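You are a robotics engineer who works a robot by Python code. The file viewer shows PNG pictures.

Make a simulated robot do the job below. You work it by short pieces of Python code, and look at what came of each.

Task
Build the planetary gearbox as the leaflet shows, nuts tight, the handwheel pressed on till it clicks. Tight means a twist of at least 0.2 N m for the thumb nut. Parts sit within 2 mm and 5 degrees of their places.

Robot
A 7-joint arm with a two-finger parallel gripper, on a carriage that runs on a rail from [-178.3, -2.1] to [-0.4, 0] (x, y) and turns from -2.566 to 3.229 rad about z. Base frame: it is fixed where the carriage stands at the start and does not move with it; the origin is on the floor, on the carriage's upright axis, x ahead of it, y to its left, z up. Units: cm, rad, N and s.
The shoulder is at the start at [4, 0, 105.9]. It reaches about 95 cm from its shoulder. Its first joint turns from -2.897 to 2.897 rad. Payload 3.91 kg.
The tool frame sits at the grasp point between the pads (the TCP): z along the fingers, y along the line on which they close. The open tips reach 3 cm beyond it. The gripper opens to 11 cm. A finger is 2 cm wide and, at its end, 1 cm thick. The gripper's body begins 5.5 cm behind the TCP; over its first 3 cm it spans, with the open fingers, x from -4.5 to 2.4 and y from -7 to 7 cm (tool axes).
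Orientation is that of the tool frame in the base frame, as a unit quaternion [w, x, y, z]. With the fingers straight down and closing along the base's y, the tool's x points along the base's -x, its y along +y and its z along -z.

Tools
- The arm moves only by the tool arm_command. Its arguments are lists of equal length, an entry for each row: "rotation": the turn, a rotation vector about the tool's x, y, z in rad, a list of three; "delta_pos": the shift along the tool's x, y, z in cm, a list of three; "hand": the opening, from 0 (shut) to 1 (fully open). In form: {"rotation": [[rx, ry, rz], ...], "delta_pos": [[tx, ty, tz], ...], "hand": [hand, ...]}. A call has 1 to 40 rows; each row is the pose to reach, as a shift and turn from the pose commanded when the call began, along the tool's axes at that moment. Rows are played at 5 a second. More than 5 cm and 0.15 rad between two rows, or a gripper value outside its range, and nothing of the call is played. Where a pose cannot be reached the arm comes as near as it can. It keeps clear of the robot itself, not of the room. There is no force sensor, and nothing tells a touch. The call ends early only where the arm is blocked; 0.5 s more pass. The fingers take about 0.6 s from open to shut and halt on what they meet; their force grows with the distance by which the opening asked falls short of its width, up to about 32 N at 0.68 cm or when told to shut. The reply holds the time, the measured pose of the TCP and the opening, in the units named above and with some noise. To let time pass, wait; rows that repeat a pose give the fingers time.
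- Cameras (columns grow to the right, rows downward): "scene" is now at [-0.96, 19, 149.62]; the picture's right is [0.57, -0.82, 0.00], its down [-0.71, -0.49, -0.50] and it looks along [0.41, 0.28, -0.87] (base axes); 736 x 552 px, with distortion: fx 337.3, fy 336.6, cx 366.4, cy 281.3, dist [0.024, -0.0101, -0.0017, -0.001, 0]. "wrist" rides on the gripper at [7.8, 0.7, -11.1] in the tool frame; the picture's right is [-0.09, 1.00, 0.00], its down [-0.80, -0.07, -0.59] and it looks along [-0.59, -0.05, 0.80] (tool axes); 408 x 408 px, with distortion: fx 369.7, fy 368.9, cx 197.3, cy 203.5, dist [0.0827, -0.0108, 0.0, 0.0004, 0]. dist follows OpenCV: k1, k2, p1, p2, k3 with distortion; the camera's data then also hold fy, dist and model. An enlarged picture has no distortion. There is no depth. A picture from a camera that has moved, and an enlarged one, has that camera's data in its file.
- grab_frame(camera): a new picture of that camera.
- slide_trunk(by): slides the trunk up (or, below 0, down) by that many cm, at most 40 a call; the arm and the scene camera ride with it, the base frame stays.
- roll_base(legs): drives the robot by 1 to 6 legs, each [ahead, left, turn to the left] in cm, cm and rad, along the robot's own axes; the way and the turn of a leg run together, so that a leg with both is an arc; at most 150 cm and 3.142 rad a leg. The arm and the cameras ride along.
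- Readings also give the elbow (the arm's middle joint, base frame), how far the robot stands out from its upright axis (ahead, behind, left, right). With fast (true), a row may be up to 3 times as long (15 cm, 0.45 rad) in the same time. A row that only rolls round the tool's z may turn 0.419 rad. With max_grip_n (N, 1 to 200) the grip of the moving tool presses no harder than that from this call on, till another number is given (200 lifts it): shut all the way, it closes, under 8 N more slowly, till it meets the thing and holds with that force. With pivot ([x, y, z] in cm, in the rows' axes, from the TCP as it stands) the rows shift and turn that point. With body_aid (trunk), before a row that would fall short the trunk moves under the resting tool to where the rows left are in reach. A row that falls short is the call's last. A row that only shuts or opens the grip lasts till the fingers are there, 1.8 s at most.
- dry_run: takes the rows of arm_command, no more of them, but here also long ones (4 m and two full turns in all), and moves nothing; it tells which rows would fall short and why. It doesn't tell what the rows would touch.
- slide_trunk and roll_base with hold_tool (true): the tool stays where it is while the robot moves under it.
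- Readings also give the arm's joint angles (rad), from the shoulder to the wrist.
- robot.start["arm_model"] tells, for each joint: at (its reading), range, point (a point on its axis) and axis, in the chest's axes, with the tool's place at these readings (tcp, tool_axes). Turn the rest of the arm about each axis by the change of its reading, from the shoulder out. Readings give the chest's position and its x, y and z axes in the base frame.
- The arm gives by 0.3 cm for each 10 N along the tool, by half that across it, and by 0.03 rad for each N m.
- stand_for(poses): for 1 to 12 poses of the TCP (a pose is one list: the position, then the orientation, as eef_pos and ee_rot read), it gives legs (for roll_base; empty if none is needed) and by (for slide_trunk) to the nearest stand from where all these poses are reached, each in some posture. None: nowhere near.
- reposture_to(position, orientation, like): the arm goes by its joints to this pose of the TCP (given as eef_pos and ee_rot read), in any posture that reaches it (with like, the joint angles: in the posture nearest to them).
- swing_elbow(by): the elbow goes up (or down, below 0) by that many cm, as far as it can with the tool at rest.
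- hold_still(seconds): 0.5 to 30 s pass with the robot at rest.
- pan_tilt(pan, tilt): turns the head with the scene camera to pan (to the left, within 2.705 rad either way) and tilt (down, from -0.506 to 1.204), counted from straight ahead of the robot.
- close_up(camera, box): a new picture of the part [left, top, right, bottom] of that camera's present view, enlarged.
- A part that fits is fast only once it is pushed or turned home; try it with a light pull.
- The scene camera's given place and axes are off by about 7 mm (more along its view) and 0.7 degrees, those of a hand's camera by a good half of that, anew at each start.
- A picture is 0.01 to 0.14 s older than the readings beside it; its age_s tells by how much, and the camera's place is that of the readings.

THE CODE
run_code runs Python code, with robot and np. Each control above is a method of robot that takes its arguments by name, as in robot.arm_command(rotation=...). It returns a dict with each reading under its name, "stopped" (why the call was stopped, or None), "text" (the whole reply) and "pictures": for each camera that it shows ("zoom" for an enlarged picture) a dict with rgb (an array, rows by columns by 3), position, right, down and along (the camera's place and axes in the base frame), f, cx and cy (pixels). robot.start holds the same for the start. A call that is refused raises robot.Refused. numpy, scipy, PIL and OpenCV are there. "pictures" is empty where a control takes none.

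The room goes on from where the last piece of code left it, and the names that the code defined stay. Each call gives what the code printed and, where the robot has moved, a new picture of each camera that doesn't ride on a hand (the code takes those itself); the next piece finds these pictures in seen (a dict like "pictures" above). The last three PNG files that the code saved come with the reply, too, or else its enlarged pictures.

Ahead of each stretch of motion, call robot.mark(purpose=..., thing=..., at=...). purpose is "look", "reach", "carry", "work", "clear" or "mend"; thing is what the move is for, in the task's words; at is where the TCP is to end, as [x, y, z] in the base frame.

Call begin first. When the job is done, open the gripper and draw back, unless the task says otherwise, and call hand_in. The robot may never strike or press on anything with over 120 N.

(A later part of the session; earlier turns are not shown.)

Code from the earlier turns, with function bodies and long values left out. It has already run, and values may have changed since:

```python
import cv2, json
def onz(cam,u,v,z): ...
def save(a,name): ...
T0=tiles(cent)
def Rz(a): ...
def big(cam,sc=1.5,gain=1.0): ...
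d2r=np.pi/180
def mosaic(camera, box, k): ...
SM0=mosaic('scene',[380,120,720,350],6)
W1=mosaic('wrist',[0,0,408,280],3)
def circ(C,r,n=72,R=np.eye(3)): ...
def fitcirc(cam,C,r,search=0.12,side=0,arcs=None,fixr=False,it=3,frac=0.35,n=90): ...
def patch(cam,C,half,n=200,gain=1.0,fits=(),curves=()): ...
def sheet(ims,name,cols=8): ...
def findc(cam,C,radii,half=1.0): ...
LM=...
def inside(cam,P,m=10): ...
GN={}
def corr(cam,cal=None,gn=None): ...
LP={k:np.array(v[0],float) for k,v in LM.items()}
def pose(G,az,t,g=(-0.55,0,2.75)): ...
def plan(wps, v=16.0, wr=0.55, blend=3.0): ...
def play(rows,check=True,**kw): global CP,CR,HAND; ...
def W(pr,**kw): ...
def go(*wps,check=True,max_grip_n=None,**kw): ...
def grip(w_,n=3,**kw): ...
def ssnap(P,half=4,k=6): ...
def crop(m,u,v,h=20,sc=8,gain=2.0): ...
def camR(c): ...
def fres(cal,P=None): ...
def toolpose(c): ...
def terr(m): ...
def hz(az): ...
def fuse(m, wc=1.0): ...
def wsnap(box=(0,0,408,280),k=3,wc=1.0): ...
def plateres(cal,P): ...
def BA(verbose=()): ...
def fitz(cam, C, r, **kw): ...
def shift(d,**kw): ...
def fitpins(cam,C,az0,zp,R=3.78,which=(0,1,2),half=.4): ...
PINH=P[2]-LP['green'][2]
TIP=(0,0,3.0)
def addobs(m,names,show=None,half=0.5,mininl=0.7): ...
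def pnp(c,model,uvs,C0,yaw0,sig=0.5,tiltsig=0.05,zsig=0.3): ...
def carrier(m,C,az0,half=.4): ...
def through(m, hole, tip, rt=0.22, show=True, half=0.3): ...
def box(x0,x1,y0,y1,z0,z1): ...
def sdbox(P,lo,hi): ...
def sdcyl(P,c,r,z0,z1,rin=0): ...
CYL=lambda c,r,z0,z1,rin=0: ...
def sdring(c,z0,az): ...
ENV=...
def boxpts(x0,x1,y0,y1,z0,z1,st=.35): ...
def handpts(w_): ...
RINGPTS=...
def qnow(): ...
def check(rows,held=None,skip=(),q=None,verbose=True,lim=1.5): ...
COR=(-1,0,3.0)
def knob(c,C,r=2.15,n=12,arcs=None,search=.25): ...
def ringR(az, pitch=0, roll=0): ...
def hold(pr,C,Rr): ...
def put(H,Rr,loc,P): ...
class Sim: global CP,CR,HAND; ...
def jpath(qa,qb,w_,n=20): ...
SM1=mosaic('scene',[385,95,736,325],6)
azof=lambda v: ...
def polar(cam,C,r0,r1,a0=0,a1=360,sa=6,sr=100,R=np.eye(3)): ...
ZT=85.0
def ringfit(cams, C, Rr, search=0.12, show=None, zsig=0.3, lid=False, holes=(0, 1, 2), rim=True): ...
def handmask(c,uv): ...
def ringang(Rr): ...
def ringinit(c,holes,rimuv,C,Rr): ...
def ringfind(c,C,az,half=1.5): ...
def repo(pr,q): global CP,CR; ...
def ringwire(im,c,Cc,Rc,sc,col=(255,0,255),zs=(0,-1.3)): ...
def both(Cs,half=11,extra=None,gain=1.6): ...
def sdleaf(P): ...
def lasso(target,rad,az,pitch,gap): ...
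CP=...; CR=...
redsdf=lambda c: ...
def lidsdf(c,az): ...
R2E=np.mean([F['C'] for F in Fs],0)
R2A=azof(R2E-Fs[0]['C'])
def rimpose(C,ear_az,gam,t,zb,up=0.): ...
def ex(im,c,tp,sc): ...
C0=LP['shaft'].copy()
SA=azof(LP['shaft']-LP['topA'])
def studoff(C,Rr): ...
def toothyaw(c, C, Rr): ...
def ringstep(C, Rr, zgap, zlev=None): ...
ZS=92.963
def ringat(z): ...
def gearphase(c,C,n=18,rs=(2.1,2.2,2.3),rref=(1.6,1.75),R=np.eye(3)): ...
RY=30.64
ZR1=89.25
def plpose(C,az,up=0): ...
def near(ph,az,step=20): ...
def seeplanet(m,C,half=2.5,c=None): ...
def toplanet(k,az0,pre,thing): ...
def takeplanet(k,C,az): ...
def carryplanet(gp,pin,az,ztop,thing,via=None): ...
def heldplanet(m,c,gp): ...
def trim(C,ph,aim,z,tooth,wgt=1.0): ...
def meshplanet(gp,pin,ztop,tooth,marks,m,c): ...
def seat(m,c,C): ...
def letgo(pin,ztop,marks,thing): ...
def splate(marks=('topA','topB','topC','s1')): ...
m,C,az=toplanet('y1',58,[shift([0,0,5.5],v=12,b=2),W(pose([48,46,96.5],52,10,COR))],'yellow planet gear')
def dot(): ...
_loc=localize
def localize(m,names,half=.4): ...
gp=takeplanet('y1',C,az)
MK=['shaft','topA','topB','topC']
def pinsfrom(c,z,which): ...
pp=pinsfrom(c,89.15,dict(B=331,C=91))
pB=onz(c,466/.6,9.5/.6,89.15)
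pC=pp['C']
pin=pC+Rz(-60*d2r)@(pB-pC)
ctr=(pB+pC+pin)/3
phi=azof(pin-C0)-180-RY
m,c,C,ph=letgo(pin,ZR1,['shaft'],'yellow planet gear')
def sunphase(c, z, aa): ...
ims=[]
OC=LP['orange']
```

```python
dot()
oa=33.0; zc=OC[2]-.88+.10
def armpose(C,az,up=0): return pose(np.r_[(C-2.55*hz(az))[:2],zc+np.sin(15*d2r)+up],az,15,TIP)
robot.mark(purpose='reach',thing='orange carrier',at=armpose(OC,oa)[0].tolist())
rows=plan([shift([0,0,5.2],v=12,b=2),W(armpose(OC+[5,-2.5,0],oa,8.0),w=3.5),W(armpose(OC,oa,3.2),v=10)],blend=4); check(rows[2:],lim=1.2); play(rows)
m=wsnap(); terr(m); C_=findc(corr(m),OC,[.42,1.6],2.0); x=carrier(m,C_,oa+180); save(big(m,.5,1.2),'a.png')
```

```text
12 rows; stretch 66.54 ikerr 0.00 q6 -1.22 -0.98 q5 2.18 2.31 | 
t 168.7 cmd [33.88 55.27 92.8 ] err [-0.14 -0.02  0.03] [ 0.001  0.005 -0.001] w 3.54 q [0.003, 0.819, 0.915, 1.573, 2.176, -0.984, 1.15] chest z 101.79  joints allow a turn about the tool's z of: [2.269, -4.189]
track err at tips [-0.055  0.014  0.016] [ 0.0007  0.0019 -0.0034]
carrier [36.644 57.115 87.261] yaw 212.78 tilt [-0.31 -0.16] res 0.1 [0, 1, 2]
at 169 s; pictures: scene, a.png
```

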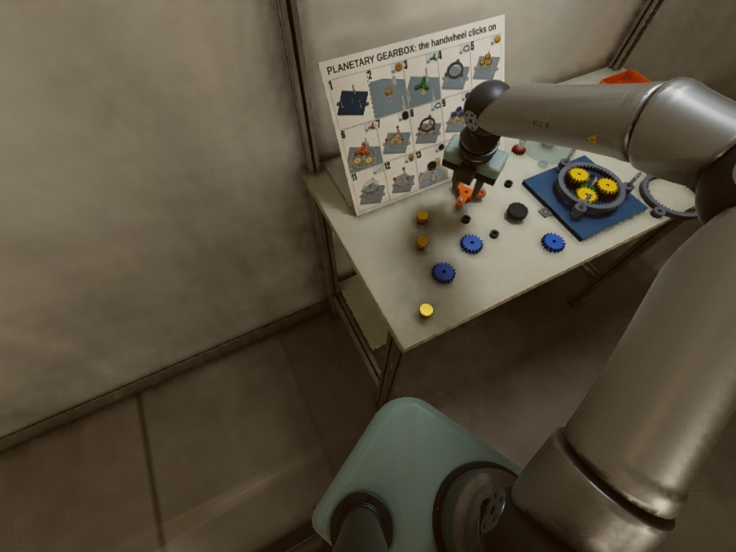

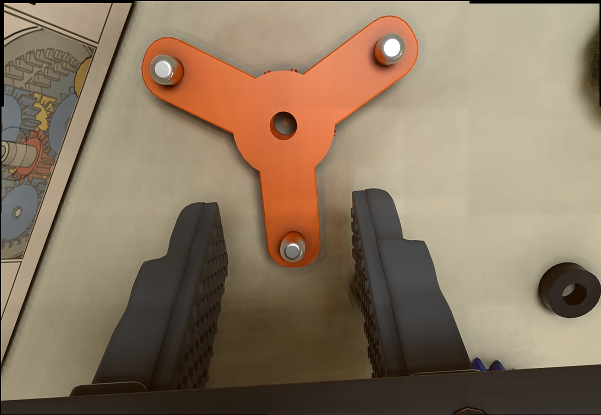

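```python
dot(); oa=32.8
go(W(armpose(OC,oa,.9),v=7),W(armpose(OC,oa),v=3),blend=.4); r=grip(0.0); assert 1.5<r['grip_width']<1.9
gg=CR.T@(OC-CP); del ENV['orange']; OA=32.3
heldo=gg+np.vstack([circ([0,0,-2.23],1.75,30),circ([0,0,-.88],4.6,60),circ([0,0,1.1],4.2,60)])@CR
robot.mark(purpose='carry',thing='orange carrier',at=pose(np.r_[C0[:2],90.25],OA,15,gg)[0].tolist())
rows=plan([shift([1,-.5,7],v=12,b=3),W(pose([52,50,96.6],OA,15,gg)),W(pose(np.r_[C0[:2],96.2],OA,15,gg),b=1.5),W(pose(np.r_[C0[:2],91.17+2.23+.35],OA,15,gg),v=3.5)],blend=4); check(rows[1:],heldo,lim=1.2); play(rows)
m=wsnap(); terr(m); c=corr(m); p,R=toolpose(c); x=carrier(m,p+R@gg,OA+180); print(R.T@(x[:3]-p),gg)
off=through(m,x[:3],LP['shaft']); save(big(m,.5,1.2),'a.png')
```

```text
t 169.8 cmd [33.87 55.28 89.6 ] err [-0.13  0.06  0.14] [0.003 0.005 0.003] w 3.54 q [-0.017, 0.855, 0.876, 1.593, 2.133, -0.932, 1.19] chest z 101.79  joints allow a turn about the tool's z of: [2.269, -4.363]
t 170.8 cmd [33.87 55.28 89.6 ] err [-0.13  0.06  0.14] [0.003 0.005 0.003] w 1.7 q [-0.017, 0.855, 0.876, 1.593, 2.133, -0.932, 1.19] chest z 101.79  joints allow a turn about the tool's z of: [2.269, -4.363]
16 rows; stretch 66.14 ikerr 0.00 q6 -1.15 -0.99 q5 2.18 2.26 | 
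t 174.6 cmd [59.32 43.37 96.13] err [-0.07  0.04 -0.02] [-0.003  0.    -0.002] w 1.7 q [0.326, 0.963, 0.935, 1.182, 2.255, -1.108, 0.543] chest z 101.79  joints allow a turn about the tool's z of: [2.618, -3.665]
track err at tips [-0.018  0.05   0.002] [-0.0037 -0.0019 -0.0038]
carrier [62.149 45.191 93.75 ] yaw 211.76 tilt [-0.78  0.15] res 1.4 [0, 1, 2]
[2.62677109 0.01490528 3.16545678] [2.59800241 0.         3.15656642]
hole-tip [0.005 0.005 2.578] inl 1.0 1.0
at 175 s; pictures: scene, t.png, a.png
```

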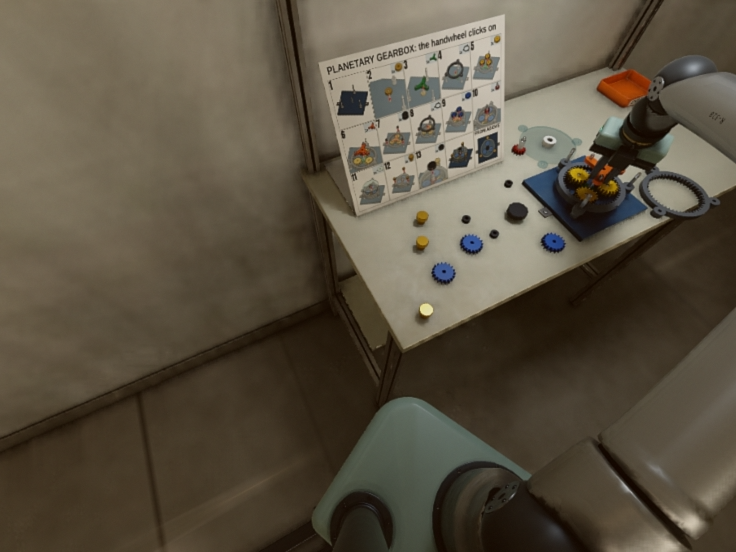

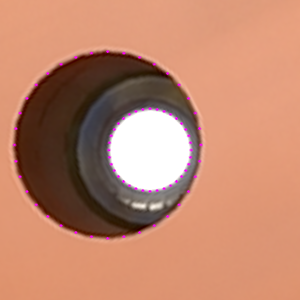

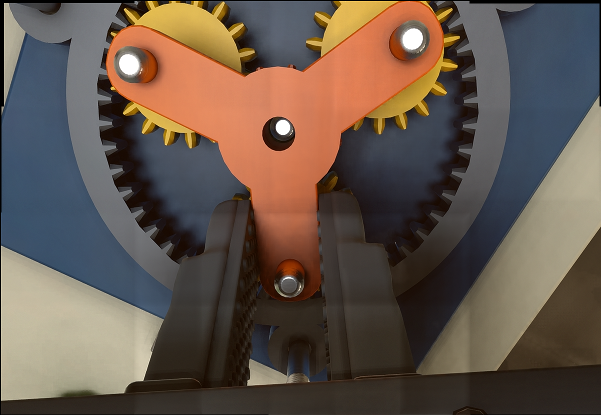

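```python
dot(); gg=R.T@(x[:3]-p); hc=CP+CR@gg
def oz(z,dyaw=1.0): Rr=Rz(dyaw*d2r); return (np.r_[hc[:2]-off[:2],z]+Rr@(CP-hc),Rr@CR)
w1,w2,w3=oz(92.6),oz(91.55),oz(90.75); w4=oz(90.33)
go(W(w1,v=2.2,b=0),W(w2,v=3,b=0),W(w3,v=1.2))
m=wsnap(); c=localize(m,['shaft']); p,R=toolpose(c); x=carrier(m,p+R@gg,OA+180); print(R.T@(x[:3]-p),gg); terr(m)
ok=np.abs(x[4:]).max()<.03 and abs(x[2]-90.75)<.2
if ok:
    go(W(w4,v=1.5)); robot.mark(purpose='clear',thing='orange carrier',at=(CP+[0,0,6]).tolist()); grip(2.8,3)
    m=wsnap(); c=localize(m,['shaft']); x=carrier(m,np.r_[C0[:2],90.25],OA+180)
save(big(m,.6,1.2),'a.png')
```

```text
t 176.6 cmd [59.34 43.31 93.13] err [-0.01  0.05  0.04] [-0.003  0.001  0.001] w 1.7 q [0.332, 0.993, 0.92, 1.216, 2.231, -1.056, 0.546] chest z 101.79  joints allow a turn about the tool's z of: [2.793, -3.665]
localized on ['shaft'] [-0.005 -0.036  0.    -0.     0.     0.   ] res 0.0
carrier [62.127 45.121 90.763] yaw 212.87 tilt [-0.6   0.48] res 1.0 [0, 1, 2]
[2.62494125 0.01038617 3.16660701] [2.62677109 0.01490528 3.16545678]
track err at tips [-0.03  -0.021  0.02 ] [-0.0035  0.0002 -0.0025]
t 177.3 cmd [59.34 43.31 92.71] err [-0.12  0.04  0.11] [-0.003  0.001  0.001] w 1.7 q [0.332, 0.997, 0.918, 1.218, 2.227, -1.049, 0.548] chest z 101.79  joints allow a turn about the tool's z of: [2.793, -3.665]
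t 178.3 cmd [59.34 43.31 92.71] err [-0.13  0.04  0.12] [-0.003  0.001  0.001] w 2.8 q [0.332, 0.997, 0.916, 1.218, 2.227, -1.049, 0.548] chest z 101.79  joints allow a turn about the tool's z of: [2.793, -3.665]
localized on ['shaft'] [ 0.024 -0.015 -0.002 -0.    -0.     0.   ] res 0.0
carrier [62.129 45.115 90.199] yaw 212.94 tilt [-0.59  0.12] res 1.5 [0, 1, 2]
at 178 s; pictures: scene, a.png
```

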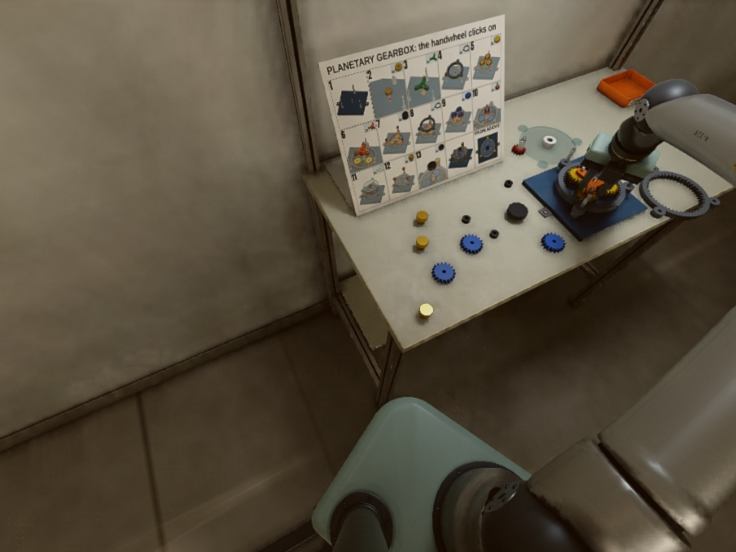

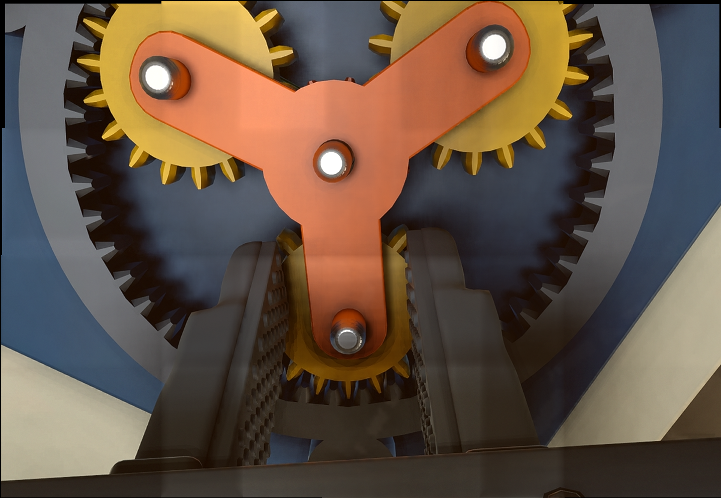

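```python
dot(); OYAW=212.94; ZO=90.2
for i,k in enumerate('ABC'): ENV['o'+k]=CYL(C0+3.72*hz(OYAW+120*i),.4,89,91.35)
ENV['orange']=CYL(C0,4.6,88,ZO); LP['s3']=np.array([36.38,44.93,85.95]); ENV['s3']=CYL(LP['s3'].copy(),.94,85,85.95)
TSP=20
def sppose(C,az,up=0): return pose(np.r_[(C-.35*hz(az))[:2],ZT+.12+up],az,TSP,COR)
def tospacer(k,az,pre):
    robot.mark(purpose='reach',thing='spacer',at=sppose(LP[k],az)[0].tolist())
    rows=plan(pre+[W(sppose(LP[k],az,8.5),w=3.1,b=3),W(sppose(LP[k],az,2.6),v=10)],blend=4); check(rows[2:],lim=1.0); play(rows)
    m=wsnap((60,30,340,260),2); c=corr(m); F=fitcirc(c,findc(c,LP[k],[.43,.93],2.5),.43,.06,side=1); print('spacer',F['C'].round(3),'moved',(F['C']-LP[k]).round(2),round(F['r'],3),round(F['inl'],2)); assert F['inl']>.6
    return m,F['C']
def takespacer(k,C,az):
    d=C-LP[k]
    if np.linalg.norm(d)<.22: C=LP[k]+d*.4
    rows=plan([W(sppose(C,az,1.1),v=7),W(sppose(C,az),v=3)],blend=.4); check(rows,lim=.6,skip=[k]); play(rows); r=grip(0.0); assert 1.5<r['grip_width']<2.0
    del ENV[k]; return CR.T@(C-CP)
def overstud(g,stud,az,t,h,thing,zend,pts,gap=.35):
    tip=LP['top'+stud]; robot.mark(purpose='carry',thing=thing,at=pose(np.r_[tip[:2],zend],az,t,g)[0].tolist())
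    P0=CP+CR@g; a0=(azof(CR[:,0])+180)%360-180; zt=ZS+h+2.0
    rows=plan([W(pose(np.r_[P0[:2],max(92.5,zt-3)],a0,t,g),v=12,b=3),W(pose(np.r_[(.55*P0+.45*tip)[:2],zt+.3],(a0+az)/2,t,g),b=4),W(pose(np.r_[tip[:2],zt],az,t,g),b=1.3),W(pose(np.r_[tip[:2],ZS+h+gap],az,t,g),v=3)]); check(rows[1:],g+pts@CR,lim=.9); play(rows)
SPPTS=np.vstack([circ([0,0,z_],r_,24) for z_ in(0,-.94) for r_ in(.93,.5)])
m,C=tospacer('s1',20,[shift([0,0,5.5],v=12,b=2)])
g=takespacer('s1',C,20)
overstud(g,'C',38,TSP,.94,'spacer',90.3,SPPTS)
m=wsnap((130,90,250,210),3.4); terr(m); p,R=toolpose(corr(m)); off=through(m,p+R@g,LP['topC'],.30); save(big(m,.8,1.6),'a.png')
```

```text
10 rows; stretch 66.08 ikerr 0.00 q6 -1.14 -1.02 q5 2.12 2.27 | 
t 181.3 cmd [48.44 55.92 90.88] err [ 0.03 -0.02 -0.  ] [0.001 0.002 0.   ] w 3.08 q [-0.01, 0.977, 0.78, 1.237, 2.124, -1.011, 1.124] chest z 101.79  joints allow a turn about the tool's z of: [2.094, -4.189]
spacer [48.857 56.111 85.935] moved [0.01 0.04 0.  ] 0.431 0.86
4 rows; stretch 64.71 ikerr 0.00 q6 -1.0 -0.98 q5 2.1 2.12 | fingers-table 0.12@3
t 182.7 cmd [48.44 55.94 88.28] err [-0.06 -0.04  0.08] [0.001 0.002 0.   ] w 3.08 q [-0.017, 1.005, 0.757, 1.253, 2.1, -0.97, 1.154] chest z 101.79  joints allow a turn about the tool's z of: [2.094, -4.189]
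t 183.7 cmd [48.44 55.94 88.28] err [-0.06 -0.04  0.08] [0.001 0.002 0.   ] w 1.75 q [-0.017, 1.005, 0.757, 1.253, 2.1, -0.97, 1.154] chest z 101.79  joints allow a turn about the tool's z of: [2.094, -4.189]
11 rows; stretch 72.13 ikerr 0.00 q6 -1.21 -1.03 q5 2.13 2.21 | held-studC 0.35@10, fingers-studC 0.47@10
t 186.5 cmd [61.7  53.17 96.6 ] err [-0.04 -0.05 -0.05] [-0.001  0.    -0.004] w 1.75 q [0.068, 1.147, 0.923, 0.73, 2.203, -1.185, 0.37] chest z 101.79  joints allow a turn about the tool's z of: [2.793, -3.316]
track err at tips [-0.039  0.006 -0.052] [-0.0002  0.0021 -0.0009]
hole-tip [0.06  0.013 1.239] inl 0.79 1.0
at 187 s; pictures: scene, t.png, a.png
```

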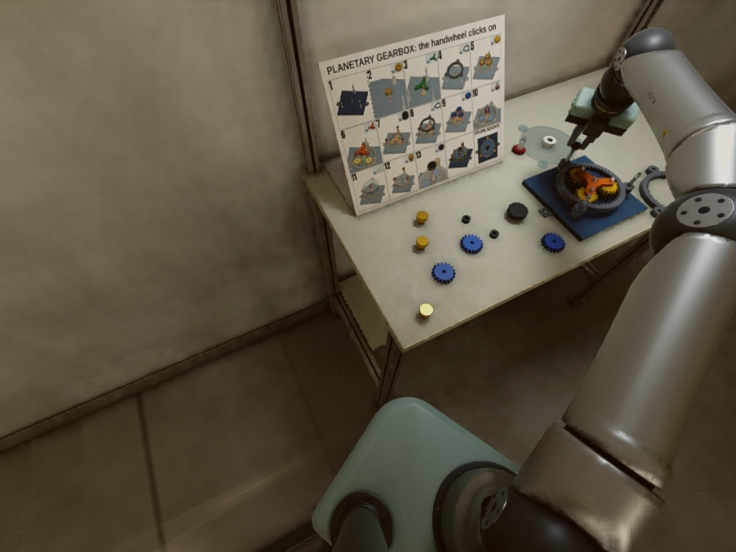

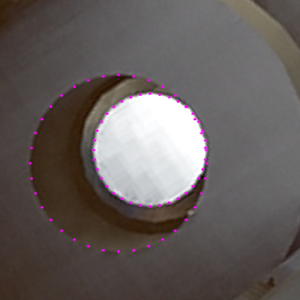

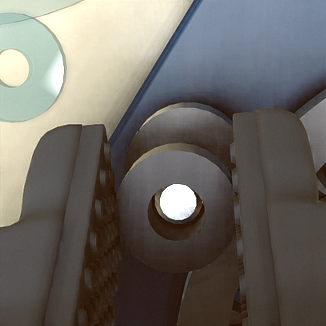

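```python
def slidespacer(off,stud):
    assert np.linalg.norm(off)<.3
    d=-(ZS+.35-(ZR1+.13))
    rows=plan([shift(-off+[0,0,-.15],v=1.2,b=.08),shift(-off+[0,0,-1.2],v=2,b=0),shift(-off+[0,0,d],v=4)]); play(rows)
    robot.mark(purpose='clear',thing='spacer',at=(CP+[0,0,6]).tolist()); grip(2.8,3)
    m=wsnap((130,90,250,210),3.4); c=localize(m,['top'+stud]); P=np.r_[LP['top'+stud][:2],ZR1+.94]; F=fitcirc(c,P,.93,.1,side=-1); print('spacer top',F['C'].round(2),round(F['r'],3),round(F['inl'],2))
    ENV['sp'+stud]=CYL(P,.94,89,P[2]); return big(m,.7,1.8)
im1=slidespacer(off,'C')
m,C=tospacer('s3',36,[shift([0,0,5.0],v=12,b=2)])
g=takespacer('s3',C,36)
overstud(g,'B',32,TSP,.94,'spacer',90.3,SPPTS)
m=wsnap((130,90,250,210),3.4); terr(m); p,R=toolpose(corr(m)); off=through(m,p+R@g,LP['topB'],.30); save(np.hstack([im1,big(m,.7,1.8)]),'a.png')
```

```text
t 188.3 cmd [61.64 53.15 92.67] err [0.02 0.05 0.08] [-0.001  0.    -0.004] w 1.75 q [0.086, 1.173, 0.908, 0.798, 2.182, -1.112, 0.408] chest z 101.79  joints allow a turn about the tool's z of: [2.793, -3.491]
t 189.3 cmd [61.64 53.15 92.67] err [0.02 0.05 0.08] [-0.001  0.    -0.004] w 2.78 q [0.086, 1.175, 0.908, 0.798, 2.182, -1.112, 0.408] chest z 101.79  joints allow a turn about the tool's z of: [2.793, -3.491]
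localized on ['topC'] [-0.032 -0.018  0.009 -0.     0.     0.   ] res 0.0
spacer top [62.02 53.47 90.19] 0.945 0.76
13 rows; stretch 70.78 ikerr 0.00 q6 -1.17 -0.69 q5 2.07 2.21 | 
t 192.9 cmd [36.03 44.67 90.88] err [ 0.02 -0.01 -0.06] [ 0.002 -0.006  0.003] w 3.1 q [0.246, 0.635, 0.902, 1.96, 2.051, -0.689, 1.199] chest z 101.79  joints allow a turn about the tool's z of: [2.443, -4.363]
spacer [36.421 44.983 85.95 ] moved [0.04 0.05 0.  ] 0.431 0.84
4 rows; stretch 47.63 ikerr 0.00 q6 -0.68 -0.66 q5 1.99 2.03 | fingers-table 0.12@3
t 194.1 cmd [36.04 44.69 88.28] err [-0.13 -0.14  0.01] [ 0.002 -0.006  0.003] w 3.1 q [0.202, 0.668, 0.845, 1.972, 1.981, -0.649, 1.267] chest z 101.79  joints allow a turn about the tool's z of: [2.269, -4.363]
t 195.0 cmd [36.04 44.69 88.28] err [-0.13 -0.15  0.01] [ 0.002 -0.006  0.003] w 1.65 q [0.202, 0.668, 0.845, 1.972, 1.981, -0.649, 1.267] chest z 101.79  joints allow a turn about the tool's z of: [2.269, -4.363]
17 rows; stretch 70.78 ikerr 0.00 q6 -1.16 -0.71 q5 2.08 2.23 | held-studB 0.36@16, fingers-studB 0.45@16
t 199.1 cmd [68.98 40.84 96.58] err [ 0.05 -0.07  0.06] [0.002 0.001 0.001] w 1.65 q [0.318, 1.098, 0.93, 0.862, 2.234, -1.127, 0.319] chest z 101.79  joints allow a turn about the tool's z of: [2.793, -3.316]
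track err at tips [ 0.01  -0.018  0.028] [0.004  0.0007 0.0021]
hole-tip [-0.014 -0.046  1.321] inl 0.89 1.0
at 199 s; pictures: scene, t.png, a.png
```

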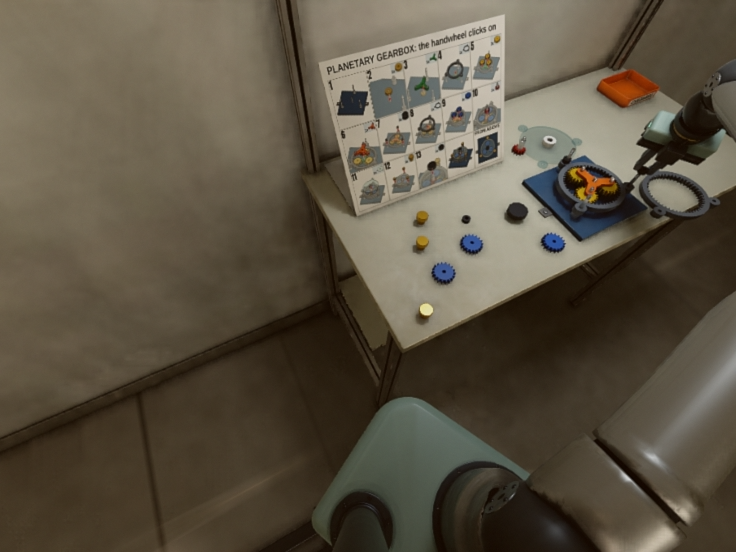

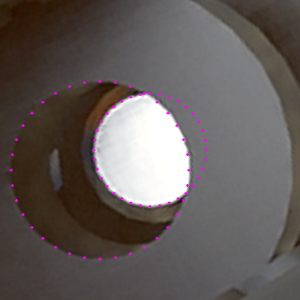

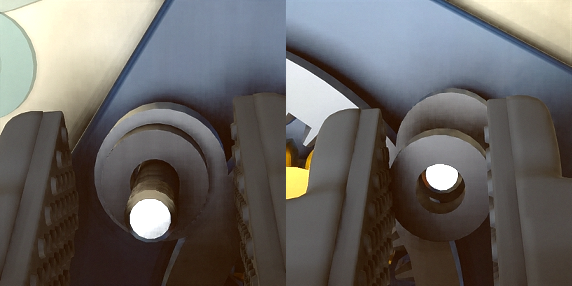

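```python
im1=slidespacer(off,'B')
m,C=tospacer('s2',40,[shift([0,0,5.3],v=12,b=2),W(pose([50,46,96],36,TSP,COR))])
g=takespacer('s2',C,40)
overstud(g,'A',36,TSP,.94,'spacer',90.3,SPPTS)
m=wsnap((130,90,250,210),3.4); terr(m); p,R=toolpose(corr(m)); off=through(m,p+R@g,LP['topA'],.30); save(np.hstack([im1,big(m,.7,1.8)]),'a.png')
```

```text
t 200.8 cmd [68.99 40.89 92.65] err [0.03 0.01 0.04] [0.001 0.002 0.003] w 1.65 q [0.323, 1.134, 0.911, 0.906, 2.21, -1.061, 0.349] chest z 101.78  joints allow a turn about the tool's z of: [2.793, -3.316]
t 201.7 cmd [68.99 40.89 92.65] err [-0.12  0.01  0.08] [0.001 0.002 0.003] w 2.74 q [0.325, 1.133, 0.911, 0.911, 2.21, -1.059, 0.353] chest z 101.79  joints allow a turn about the tool's z of: [2.793, -3.316]
localized on ['topB'] [-0.012  0.011  0.002  0.     0.    -0.   ] res 0.0
spacer top [69.33 41.12 90.19] 0.945 0.8
16 rows; stretch 69.99 ikerr 0.00 q6 -1.14 -0.76 q5 2.06 2.24 | 
t 206.5 cmd [32.85 50.93 90.88] err [-0.14  0.01 -0.15] [ 0.003 -0.003 -0.001] w 3.07 q [0.087, 0.714, 0.895, 1.834, 2.04, -0.766, 1.21] chest z 101.77  joints allow a turn about the tool's z of: [2.269, -4.363]
spacer [33.203 51.188 85.935] moved [ 0.02 -0.02  0.  ] 0.431 0.77
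4 rows; stretch 51.07 ikerr 0.00 q6 -0.76 -0.73 q5 1.99 2.03 | fingers-table 0.12@3
t 207.6 cmd [32.86 50.92 88.28] err [0.01 0.08 0.16] [ 0.002 -0.003  0.001] w 3.07 q [0.059, 0.745, 0.852, 1.845, 1.988, -0.73, 1.258] chest z 101.77  joints allow a turn about the tool's z of: [2.269, -4.363]
t 208.6 cmd [32.86 50.92 88.28] err [0.01 0.08 0.18] [ 0.002 -0.003  0.001] w 1.76 q [0.059, 0.745, 0.852, 1.845, 1.988, -0.73, 1.258] chest z 101.77  joints allow a turn about the tool's z of: [2.269, -4.363]
14 rows; stretch 59.12 ikerr 0.00 q6 -0.93 -0.79 q5 2.07 2.23 | held-studA 0.36@13, fingers-studA 0.47@13
t 212.0 cmd [54.64 40.67 96.6 ] err [0.03 0.09 0.05] [-0.003 -0.    -0.003] w 1.76 q [0.466, 0.803, 0.97, 1.525, 2.229, -0.892, 0.623] chest z 101.77  joints allow a turn about the tool's z of: [2.793, -3.665]
track err at tips [0.029 0.103 0.   ] [-0.0018 -0.0029 -0.0024]
hole-tip [0.041 0.064 1.287] inl 0.9 0.6
at 212 s; pictures: scene, t.png, a.png
```

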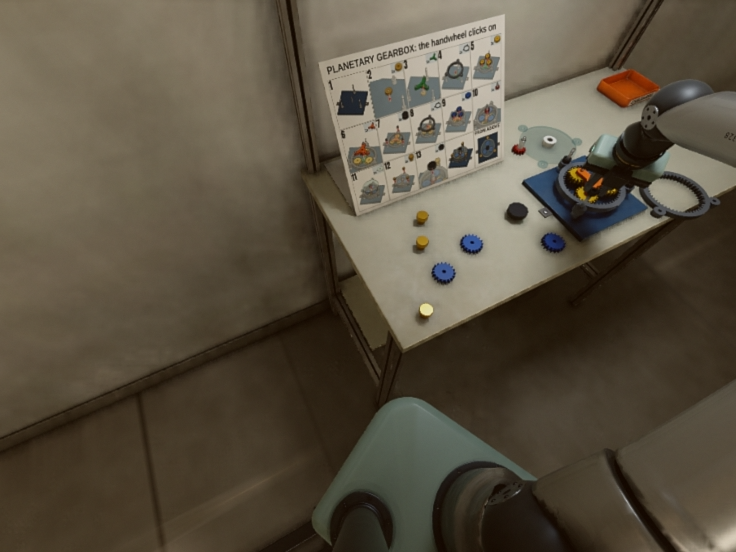

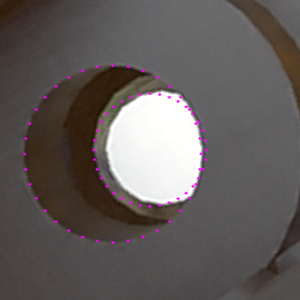

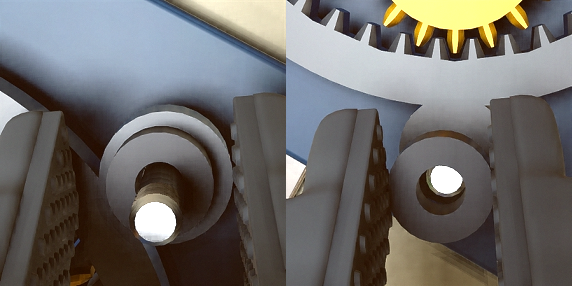

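```python
im1=slidespacer(np.array([-.02,.045,0]),'A')
GAM=93.75; TR=34; pk=rimpose(R2E,R2A+180,GAM,TR,85.0)
robot.mark(purpose='reach',thing='second ring gear',at=pk[0].tolist())
rows=plan([shift([0,0,5.3],v=12,b=2),W(pose([72,32,95.5],25,30,COR),w=3.0),W(rimpose(R2E,R2A+180,GAM,TR,85.0,7),b=2),W(rimpose(R2E,R2A+180,GAM,TR,85.0,3.5),v=9)],blend=4); check(rows[2:],lim=1.5); play(rows)
m=wsnap(); terr(m); c=corr(m); sh=[]; C,Rr=ringfit([c],R2E,ringR(R2A),.25,sh); print(C,ringang(Rr),R2E,R2A)
save(np.hstack([im1,cv2.resize(sh[0],(414,286),interpolation=cv2.INTER_AREA)]),'a.png')
```

```text
t 213.7 cmd [54.66 40.62 92.67] err [-0.05 -0.01 -0.04] [-0.001  0.    -0.003] w 1.76 q [0.447, 0.841, 0.92, 1.56, 2.176, -0.819, 0.67] chest z 101.77  joints allow a turn about the tool's z of: [2.793, -3.84]
t 214.6 cmd [54.66 40.62 92.67] err [-0.05 -0.01 -0.04] [-0.001  0.    -0.003] w 2.79 q [0.447, 0.841, 0.92, 1.562, 2.176, -0.819, 0.67] chest z 101.77  joints allow a turn about the tool's z of: [2.793, -3.84]
localized on ['topA'] [ 0.023 -0.028 -0.003 -0.    -0.     0.   ] res 0.0
spacer top [55.01 40.87 90.19] 0.948 0.76
13 rows; stretch 73.02 ikerr 0.00 q6 -0.92 -0.85 q5 2.16 2.24 | 
t 218.2 cmd [82.91 29.3  91.68] err [ 0.04  0.2  -0.03] [-0.005 -0.001 -0.002] w 2.99 q [0.403, 1.281, 0.873, 0.604, 2.152, -0.881, 0.276] chest z 101.77  joints allow a turn about the tool's z of: [2.793, -3.316]
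track err at tips [ 0.031  0.139 -0.041] [-0.0046 -0.0002 -0.0033]
ring fit inliers 1.0 126
[81.8394326  35.87614904 86.22361379] az 16.25 pitch 0.03 roll -0.26 [81.79414588 35.86217715 86.27      ] 16.285592387295434
at 218 s; pictures: scene, a.png
```

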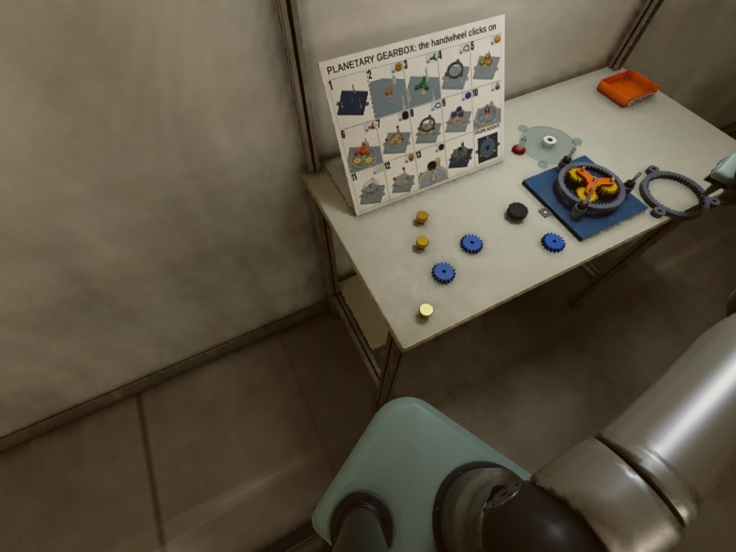

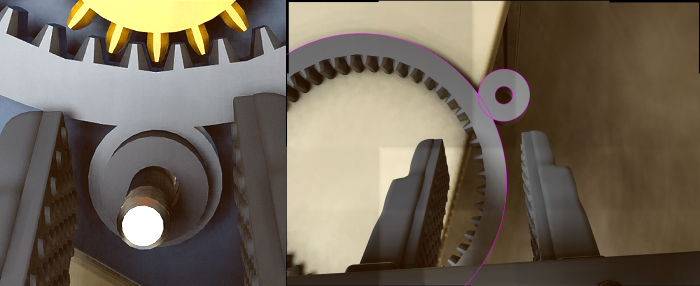

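```python
dot()
rows=plan([W(rimpose(R2E,R2A+180,GAM,TR,85.0,1.8),v=7),W(pk,v=3)],blend=.7); check(rows); play(rows)
r=grip(0.0); assert 1.3<r['grip_width']<1.6
H=hold((CP,CR),R2E,ringR(R2A)); held=H[0]+RINGPTS@H[1].T; del ENV['ring2']
robot.mark(purpose='carry',thing='second ring gear',at=put(H,ringR(SA),[0,0,0],np.r_[C0[:2],91.5])[0].tolist())
rows=plan([shift([0,0,2],v=5,b=1),shift([0,0,11.5],v=11,b=3),W(put(H,ringR(SA-3),[0,0,0],np.r_[C0[:2]+[4,-2],98])),W(put(H,ringR(SA),[0,0,0],np.r_[C0[:2],ZS+1.29+1.5]),v=7)],blend=3); check(rows[3:],held,lim=2.0); play(rows)
for i,k in enumerate(('oA','oB','oC')): LP[k]=np.r_[(C0+3.73*hz(OYAW+120*i))[:2],ZO+1.1]; LM[k]=(None,[.22],-1)
def ringlook(H,search=.3):
    m=wsnap(); c=localize(m,['shaft']); tp=toolpose(c); s=mosaic('scene',[505,120,660,235],6); s['grp']='S%d'%s['id']; cs=localize(s,['topA','topC','b3'])
    sh=[]; C,Rr=ringfit([c,cs],tp[0]+tp[1]@H[0]-[0,0,.1]*np.array(search>.25),tp[1]@H[1],search); C,Rr=ringfit([c,cs],C,Rr,.1,sh); print(C.round(3),ringang(Rr),'teeth',toothyaw(c,C,Rr)[0]); studoff(C,Rr)
    return m,c,cs,tp,C,Rr,sh
m,c,cs,tp,C,Rr,sh=ringlook(H); H=hold(tp,C,Rr)
save(np.hstack([cv2.resize(sh[0],(652,450),interpolation=cv2.INTER_AREA),cv2.resize(sh[1],(int(sh[1].shape[1]*450/sh[1].shape[0]),450),interpolation=cv2.INTER_AREA)]),'a.png')
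```

```text
5 rows; stretch 72.77 ikerr 0.00 q6 -0.86 -0.82 q5 2.14 2.15 | fingers-table 0.13@4, fingers-ring2 0.62@4
t 220.0 cmd [82.91 29.3  88.18] err [-0.02 -0.07  0.08] [-0.005 -0.001 -0.002] w 2.99 q [0.417, 1.311, 0.853, 0.653, 2.129, -0.819, 0.312] chest z 101.77  joints allow a turn about the tool's z of: [2.793, -3.316]
t 221.0 cmd [82.91 29.3  88.18] err [-0.02 -0.07  0.08] [-0.006 -0.001 -0.001] w 1.47 q [0.417, 1.311, 0.855, 0.653, 2.129, -0.819, 0.309] chest z 101.77  joints allow a turn about the tool's z of: [2.793, -3.316]
13 rows; stretch 73.61 ikerr 0.00 q6 -1.0 -0.69 q5 2.1 2.18 | held-studB 1.52@12, held-studC 1.53@12, held-studA 1.53@12
t 224.7 cmd [64.83 39.07 97.66] err [-0.01 -0.11  0.02] [-0.002  0.002  0.003] w 1.47 q [0.515, 0.878, 0.929, 1.398, 2.087, -0.695, 0.592] chest z 101.77  joints allow a turn about the tool's z of: [2.793, -3.665]
localized on ['shaft'] [ 0.008 -0.026 -0.01  -0.    -0.     0.   ] res 0.1
localized on ['topA', 'topC'] [ 0.006  0.016 -0.002  0.    -0.    -0.   ] res 0.7
ring fit inliers 0.9 349
ring fit inliers 0.9 348
[62.264 45.164 95.628] az 29.91 pitch 0.13 roll -0.14 teeth 0.2284334129304733
holes - stud tips [[0.084, 0.101, 1.392], [0.089, -0.071, 1.387], [0.234, 0.016, 1.348]]
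at 225 s; pictures: scene, a.png
```

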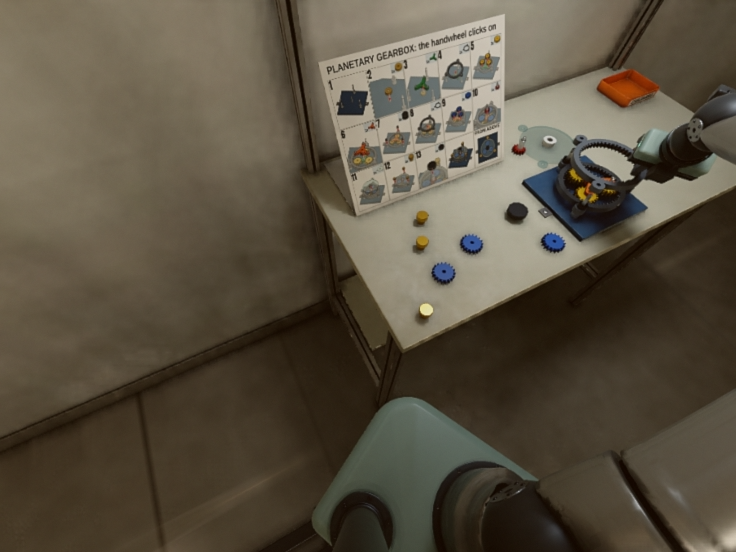

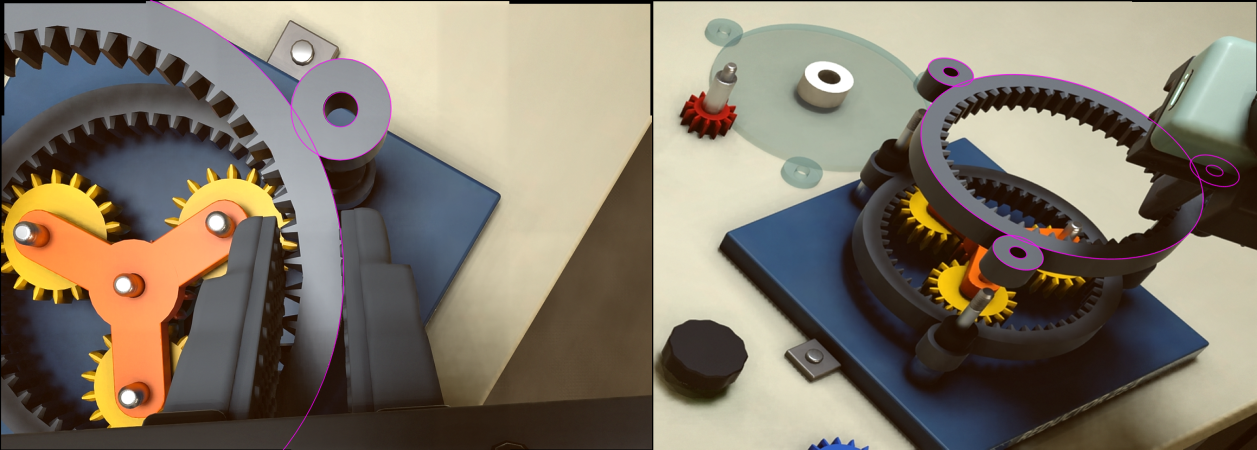

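```python
dot()
Hc=hold((CP,CR),C,Rr); go(W(put(Hc,Rz((SA-29.98)*d2r)@Rr,[0,0,0],np.r_[C0[:2],ZS+1.29+.3]),v=2))
m,c,cs,tp,C,Rr,sh=ringlook(H,.15)
```

```text
t 225.7 cmd [64.76 39.07 96.58] err [-0.08  0.02  0.08] [-0.001  0.001  0.001] w 1.47 q [0.515, 0.887, 0.92, 1.412, 2.073, -0.67, 0.6] chest z 101.77  joints allow a turn about the tool's z of: [2.793, -3.665]
localized on ['shaft'] [ 0.01  -0.005 -0.004 -0.    -0.    -0.   ] res 0.0
no landmark seen
ring fit inliers 0.89 352
ring fit inliers 0.89 352
[62.141 45.205 94.653] az 30.34 pitch -0.05 roll -0.04 teeth 0.18858033367871033
holes - stud tips [[-0.006, 0.093, 0.391], [-0.002, 0.027, 0.412], [0.051, 0.061, 0.397]]
at 226 s; pictures: scene, a.png
```

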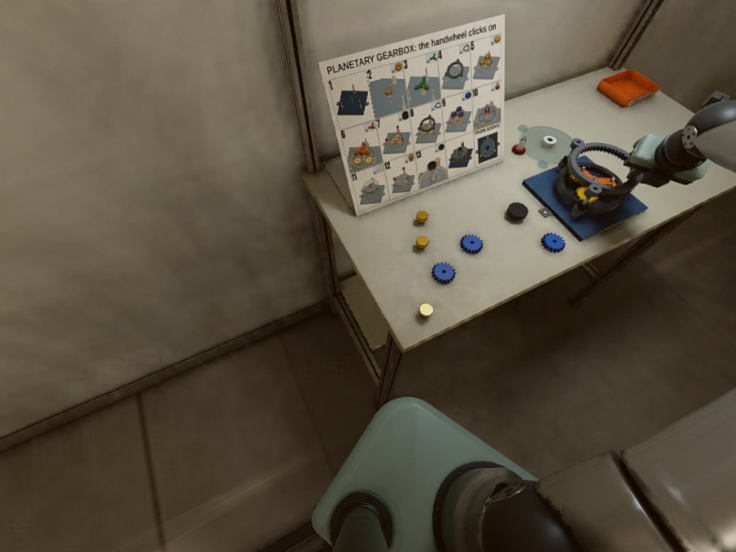

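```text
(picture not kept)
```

```python
Hc=hold((CP,CR),C,Rr); Rg=Rz(.2*d2r)@Rr
ra=lambda z:put(Hc,Rg,[0,0,0],np.r_[C0[:2],z]); wE=ra(91.60)
go(W(ra(94.45),v=1,b=.05),W(ra(93.3),v=1.5))
m,c,cs,tp,C2,R2,sh=ringlook(H,.2)
if abs(C2[2]-93.3)<.2 and R2[2,2]>np.cos(1.0*d2r):
    rows=plan([W(wE,v=2.5)]); check(rows,lim=1.0); play(rows)
    robot.mark(purpose='clear',thing='second ring gear',at=(CP+[0,0,6]).tolist()); grip(2.5,3)
    m=wsnap(); c=localize(m,['shaft','topB']); s=mosaic('scene',[505,120,660,235],6); s['grp']='S%d'%s['id']; cs=localize(s,['topA','topC'])
    C2,R2=ringfit([c,cs],np.r_[C0[:2],91.48],ringR(SA),.2); print(C2.round(3),ringang(R2),toothyaw(c,C2,R2)[0])
    pp=pinsfrom(c,91.3,dict(A=OYAW,B=OYAW+120,C=OYAW+240))
save(big(m,.6,1.2),'a.png')
```

```text
t 226.9 cmd [64.77 39.02 95.23] err [-0.    0.09  0.08] [ 0.001  0.002 -0.002] w 1.46 q [0.508, 0.897, 0.901, 1.422, 2.056, -0.646, 0.62] chest z 101.77  joints allow a turn about the tool's z of: [2.793, -3.665]
localized on ['shaft'] [ 0.003 -0.017 -0.007 -0.    -0.     0.   ] res 0.0
no landmark seen
ring fit inliers 0.9 347
ring fit inliers 0.9 348
[62.148 45.18  93.318] az 30.55 pitch 0.10 roll 0.16 teeth 0.16978484302933874
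holes - stud tips [[0.012, 0.043, -0.922], [0.016, 0.03, -0.959], [0.023, 0.037, -0.922]]
4 rows; stretch 61.02 ikerr 0.00 q6 -0.64 -0.62 q5 2.03 2.05 | fingers-orange 0.94@3
t 228.0 cmd [64.77 39.02 93.53] err [-0.   -0.09 -0.02] [ 0.001  0.002 -0.002] w 1.46 q [0.497, 0.913, 0.874, 1.436, 2.03, -0.614, 0.648] chest z 101.77  joints allow a turn about the tool's z of: [2.793, -3.665]
t 229.0 cmd [64.77 39.02 93.53] err [-0.01 -0.1   0.01] [ 0.001  0.002 -0.002] w 2.45 q [0.497, 0.913, 0.874, 1.435, 2.03, -0.614, 0.648] chest z 101.77  joints allow a turn about the tool's z of: [2.793, -3.665]
localized on ['shaft', 'topB'] [-0.014  0.036 -0.042  0.     0.    -0.001] res 0.3
localized on ['topC'] [ 0.002  0.002  0.004  0.    -0.     0.   ] res 0.0
ring fit inliers 0.86 359
[62.148 45.14  91.515] az 30.43 pitch 0.04 roll -0.06 0.08420383993840468
A [58.969 43.11  91.3  ] r 3.758 az 212.79 0.96
B [65.468 43.417 91.3  ] r 3.76 az 332.64 0.94
at 229 s; pictures: scene, a.png
```

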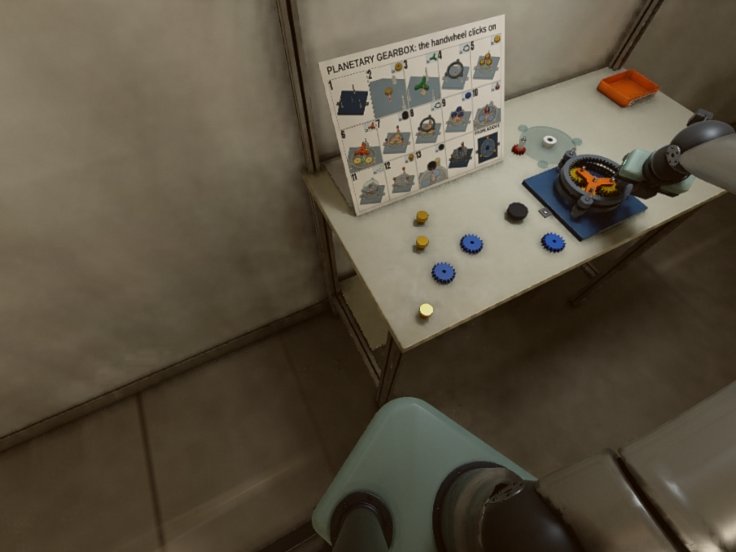

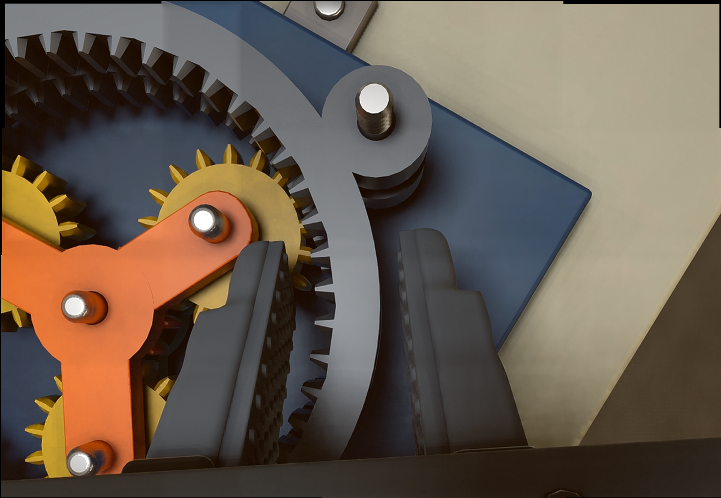

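```python
dot(); RY2=30.52; ZR2=91.5; ENV['ring2']=sdring(C0,90.21,RY2+180)
m,C,az=toplanet('b3',22,[shift([0,0,4.5],v=12,b=2),W(pose([55,35,96],26,20,COR))],'blue planet gear')
gp=takeplanet('b3',C,az); pin=pp['B']; MK=['shaft','topA','topB','topC']; phi=2.2
carryplanet(gp,pin,6.85,ZR2,'blue planet gear')
m=wsnap(); c=localize(m,MK)
m=meshplanet(gp,pin,ZR2,RY2-1.667*phi,MK,m,c); save(big(m,.5,1.4),'a.png')
```

```text
10 rows; stretch 60.64 ikerr 0.00 q6 -0.98 -0.73 q5 2.12 2.36 | 
t 231.9 cmd [46.22 37.27 91.29] err [-0.21 -0.16 -0.06] [ 0.003  0.002 -0.004] w 5.97 q [0.454, 0.726, 0.916, 1.773, 2.292, -0.885, 0.965] chest z 101.77  joints allow a turn about the tool's z of: [2.443, -4.189]
planet [46.418 37.364 86.183] moved [0.03 0.03 0.  ] r 0.42 inl 1.0 phase 2.11 0.97
4 rows; stretch 52.80 ikerr 0.00 q6 -0.88 -0.85 q5 2.25 2.28 | fingers-table 0.56@3
t 233.0 cmd [46.23 37.28 88.69] err [-0.1  -0.01 -0.  ] [ 0.001 -0.001  0.002] w 5.97 q [0.426, 0.763, 0.878, 1.784, 2.248, -0.841, 0.991] chest z 101.77  joints allow a turn about the tool's z of: [2.443, -4.189]
t 234.0 cmd [46.23 37.28 88.69] err [-0.1  -0.01 -0.01] [ 0.001 -0.001  0.002] w 4.75 q [0.426, 0.763, 0.878, 1.784, 2.248, -0.841, 0.991] chest z 101.77  joints allow a turn about the tool's z of: [2.443, -4.189]
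11 rows; stretch 72.91 ikerr 0.00 q6 -1.43 -0.91 q5 2.31 2.36 | held-studA 0.68@3
t 236.9 cmd [65.28 43.4  96.11] err [0.01 0.   0.02] [-0.     0.002 -0.001] w 4.75 q [0.119, 1.148, 0.799, 0.63, 2.313, -1.398, 0.723] chest z 101.77  joints allow a turn about the tool's z of: [2.443, -3.665]
localized on ['shaft', 'topB'] [ 0.01  -0.046  0.    -0.001 -0.     0.001] res 0.2
planet [65.575 43.43  93.576] moved [0.06 0.01 0.  ] r 0.423 inl 0.94 phase 6.58 0.83
  root 1.946 rms 0.0024 in tool [-0.16 -0.    2.47] [-0.25 -0.    2.5 ]
trim [-0.142  0.012 -0.721] 0
t 237.5 cmd [65.14 43.41 95.39] err [-0.04  0.04  0.  ] [-0.     0.002 -0.001] w 4.75 q [0.126, 1.147, 0.799, 0.658, 2.311, -1.379, 0.735] chest z 101.77  joints allow a turn about the tool's z of: [2.269, -3.84]
localized on ['shaft', 'topB'] [-0.012  0.031 -0.019  0.    -0.    -0.   ] res 0.1
planet [65.379 43.524 92.851] moved [0.06 0.01 0.  ] r 0.423 inl 0.99 phase 6.71 0.85
  root 1.946 rms 0.0024 in tool [-0.16  0.    2.47] [-0.25 -0.    2.5 ]
trim [ 0.019 -0.079 -0.117] 0
trim [ 0.045 -0.092 -0.697] 0
t 238.5 cmd [65.19 43.31 94.69] err [-0.09 -0.05 -0.01] [0.001 0.    0.003] w 4.75 q [0.138, 1.145, 0.799, 0.691, 2.309, -1.356, 0.745] chest z 101.77  joints allow a turn about the tool's z of: [2.269, -3.84]
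localized on ['shaft', 'topB'] [-0.06   0.016 -0.02   0.     0.    -0.   ] res 0.1
planet [65.353 43.371 92.154] moved [0.07 0.01 0.  ] r 0.424 inl 0.99 phase 6.8 0.86
  root 1.948 rms 0.0032 in tool [-0.16  0.    2.46] [-0.25 -0.    2.5 ]
in mesh: off pin [-0.094 -0.048] top above ring 0.71
at 239 s; pictures: scene, a.png
```

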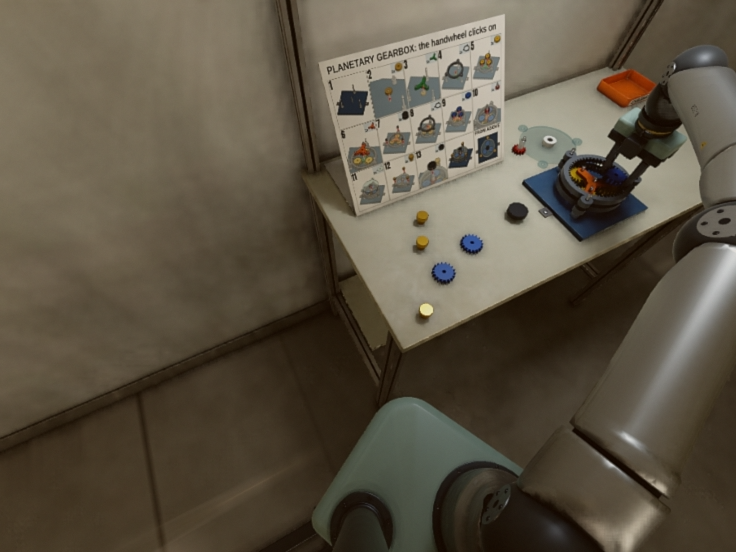

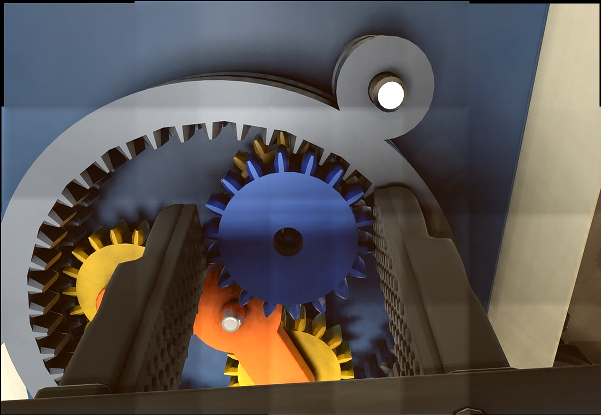

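```python
dot()
m,c,C,ph=letgo(pin,ZR2,MK,'blue planet gear'); ENV['qB']=CYL(C.copy(),2.45,90,91.45); aB=azof(C-C0); im1=big(m,.5,1.4)
m,C,az=toplanet('b2',45,[shift([0,0,4.2],v=12,b=2),W(pose([50,42,96.5],25,10,COR))],'blue planet gear')
gp=takeplanet('b2',C,az); phi=aB-300-RY2; pin=np.r_[(C0+3.74*hz(aB+120))[:2],91.3]; print('phi',phi)
carryplanet(gp,pin,near(RY2-1.667*phi,47),ZR2,'blue planet gear')
m=wsnap(); c=localize(m,MK); pp=pinsfrom(c,91.28,dict(B=aB)); save(np.hstack([im1,big(m,.5,1.4)]),'a.png')
```

```text
t 239.7 cmd [65.19 43.31 94.69] err [ 0.06 -0.13 -0.06] [0.001 0.    0.001] w 5.63 q [0.14, 1.145, 0.801, 0.689, 2.309, -1.356, 0.744] chest z 101.77  joints allow a turn about the tool's z of: [2.269, -3.84]
localized on ['shaft', 'topB'] [-0.012  0.02  -0.016  0.     0.     0.   ] res 0.1
planet [65.431 43.385 91.5  ] moved [-0.04 -0.03  0.  ] r 0.421 inl 1.0 phase 7.52 0.92
  seated at [65.424 43.385 91.48 ] radius 3.736 azimuth 331.9 rms 0.0027
15 rows; stretch 71.11 ikerr 0.00 q6 -1.37 -0.83 q5 2.24 2.37 | 
t 243.7 cmd [30.04 44.66 91.3 ] err [-0.07 -0.07  0.13] [-0.    -0.001  0.001] w 6.0 q [0.278, 0.668, 1.038, 1.958, 2.257, -0.82, 0.857] chest z 101.77  joints allow a turn about the tool's z of: [2.618, -4.014]
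planet [30.084 44.87  86.188] moved [-0.07  0.07  0.  ] r 0.421 inl 1.0 phase 10.64 0.97
4 rows; stretch 47.59 ikerr 0.00 q6 -0.81 -0.78 q5 2.2 2.24 | fingers-table 0.57@3
t 244.8 cmd [30.01 44.68 88.7 ] err [ 0.06 -0.08  0.01] [-0.    -0.001  0.002] w 6.0 q [0.237, 0.707, 0.981, 1.969, 2.199, -0.775, 0.899] chest z 101.77  joints allow a turn about the tool's z of: [2.618, -4.014]
t 245.8 cmd [30.01 44.68 88.7 ] err [ 0.04 -0.07  0.03] [0.001 0.    0.002] w 4.72 q [0.237, 0.707, 0.981, 1.969, 2.199, -0.775, 0.899] chest z 101.77  joints allow a turn about the tool's z of: [2.618, -4.014]
phi 1.3767196492536122
15 rows; stretch 72.97 ikerr 0.00 q6 -1.42 -0.84 q5 2.27 2.33 | 
t 249.5 cmd [61.88 48.74 96.11] err [-0.06  0.03  0.06] [0.    0.001 0.   ] w 4.72 q [0.094, 1.183, 0.955, 0.632, 2.274, -1.389, 0.075] chest z 101.77  joints allow a turn about the tool's z of: [2.967, -3.142]
localized on ['topC'] [ 0.057  0.004 -0.015  0.    -0.001 -0.   ] res 0.1
B [65.451 43.371 91.28 ] r 3.767 az 331.89 0.76
at 249 s; pictures: scene, a.png
```

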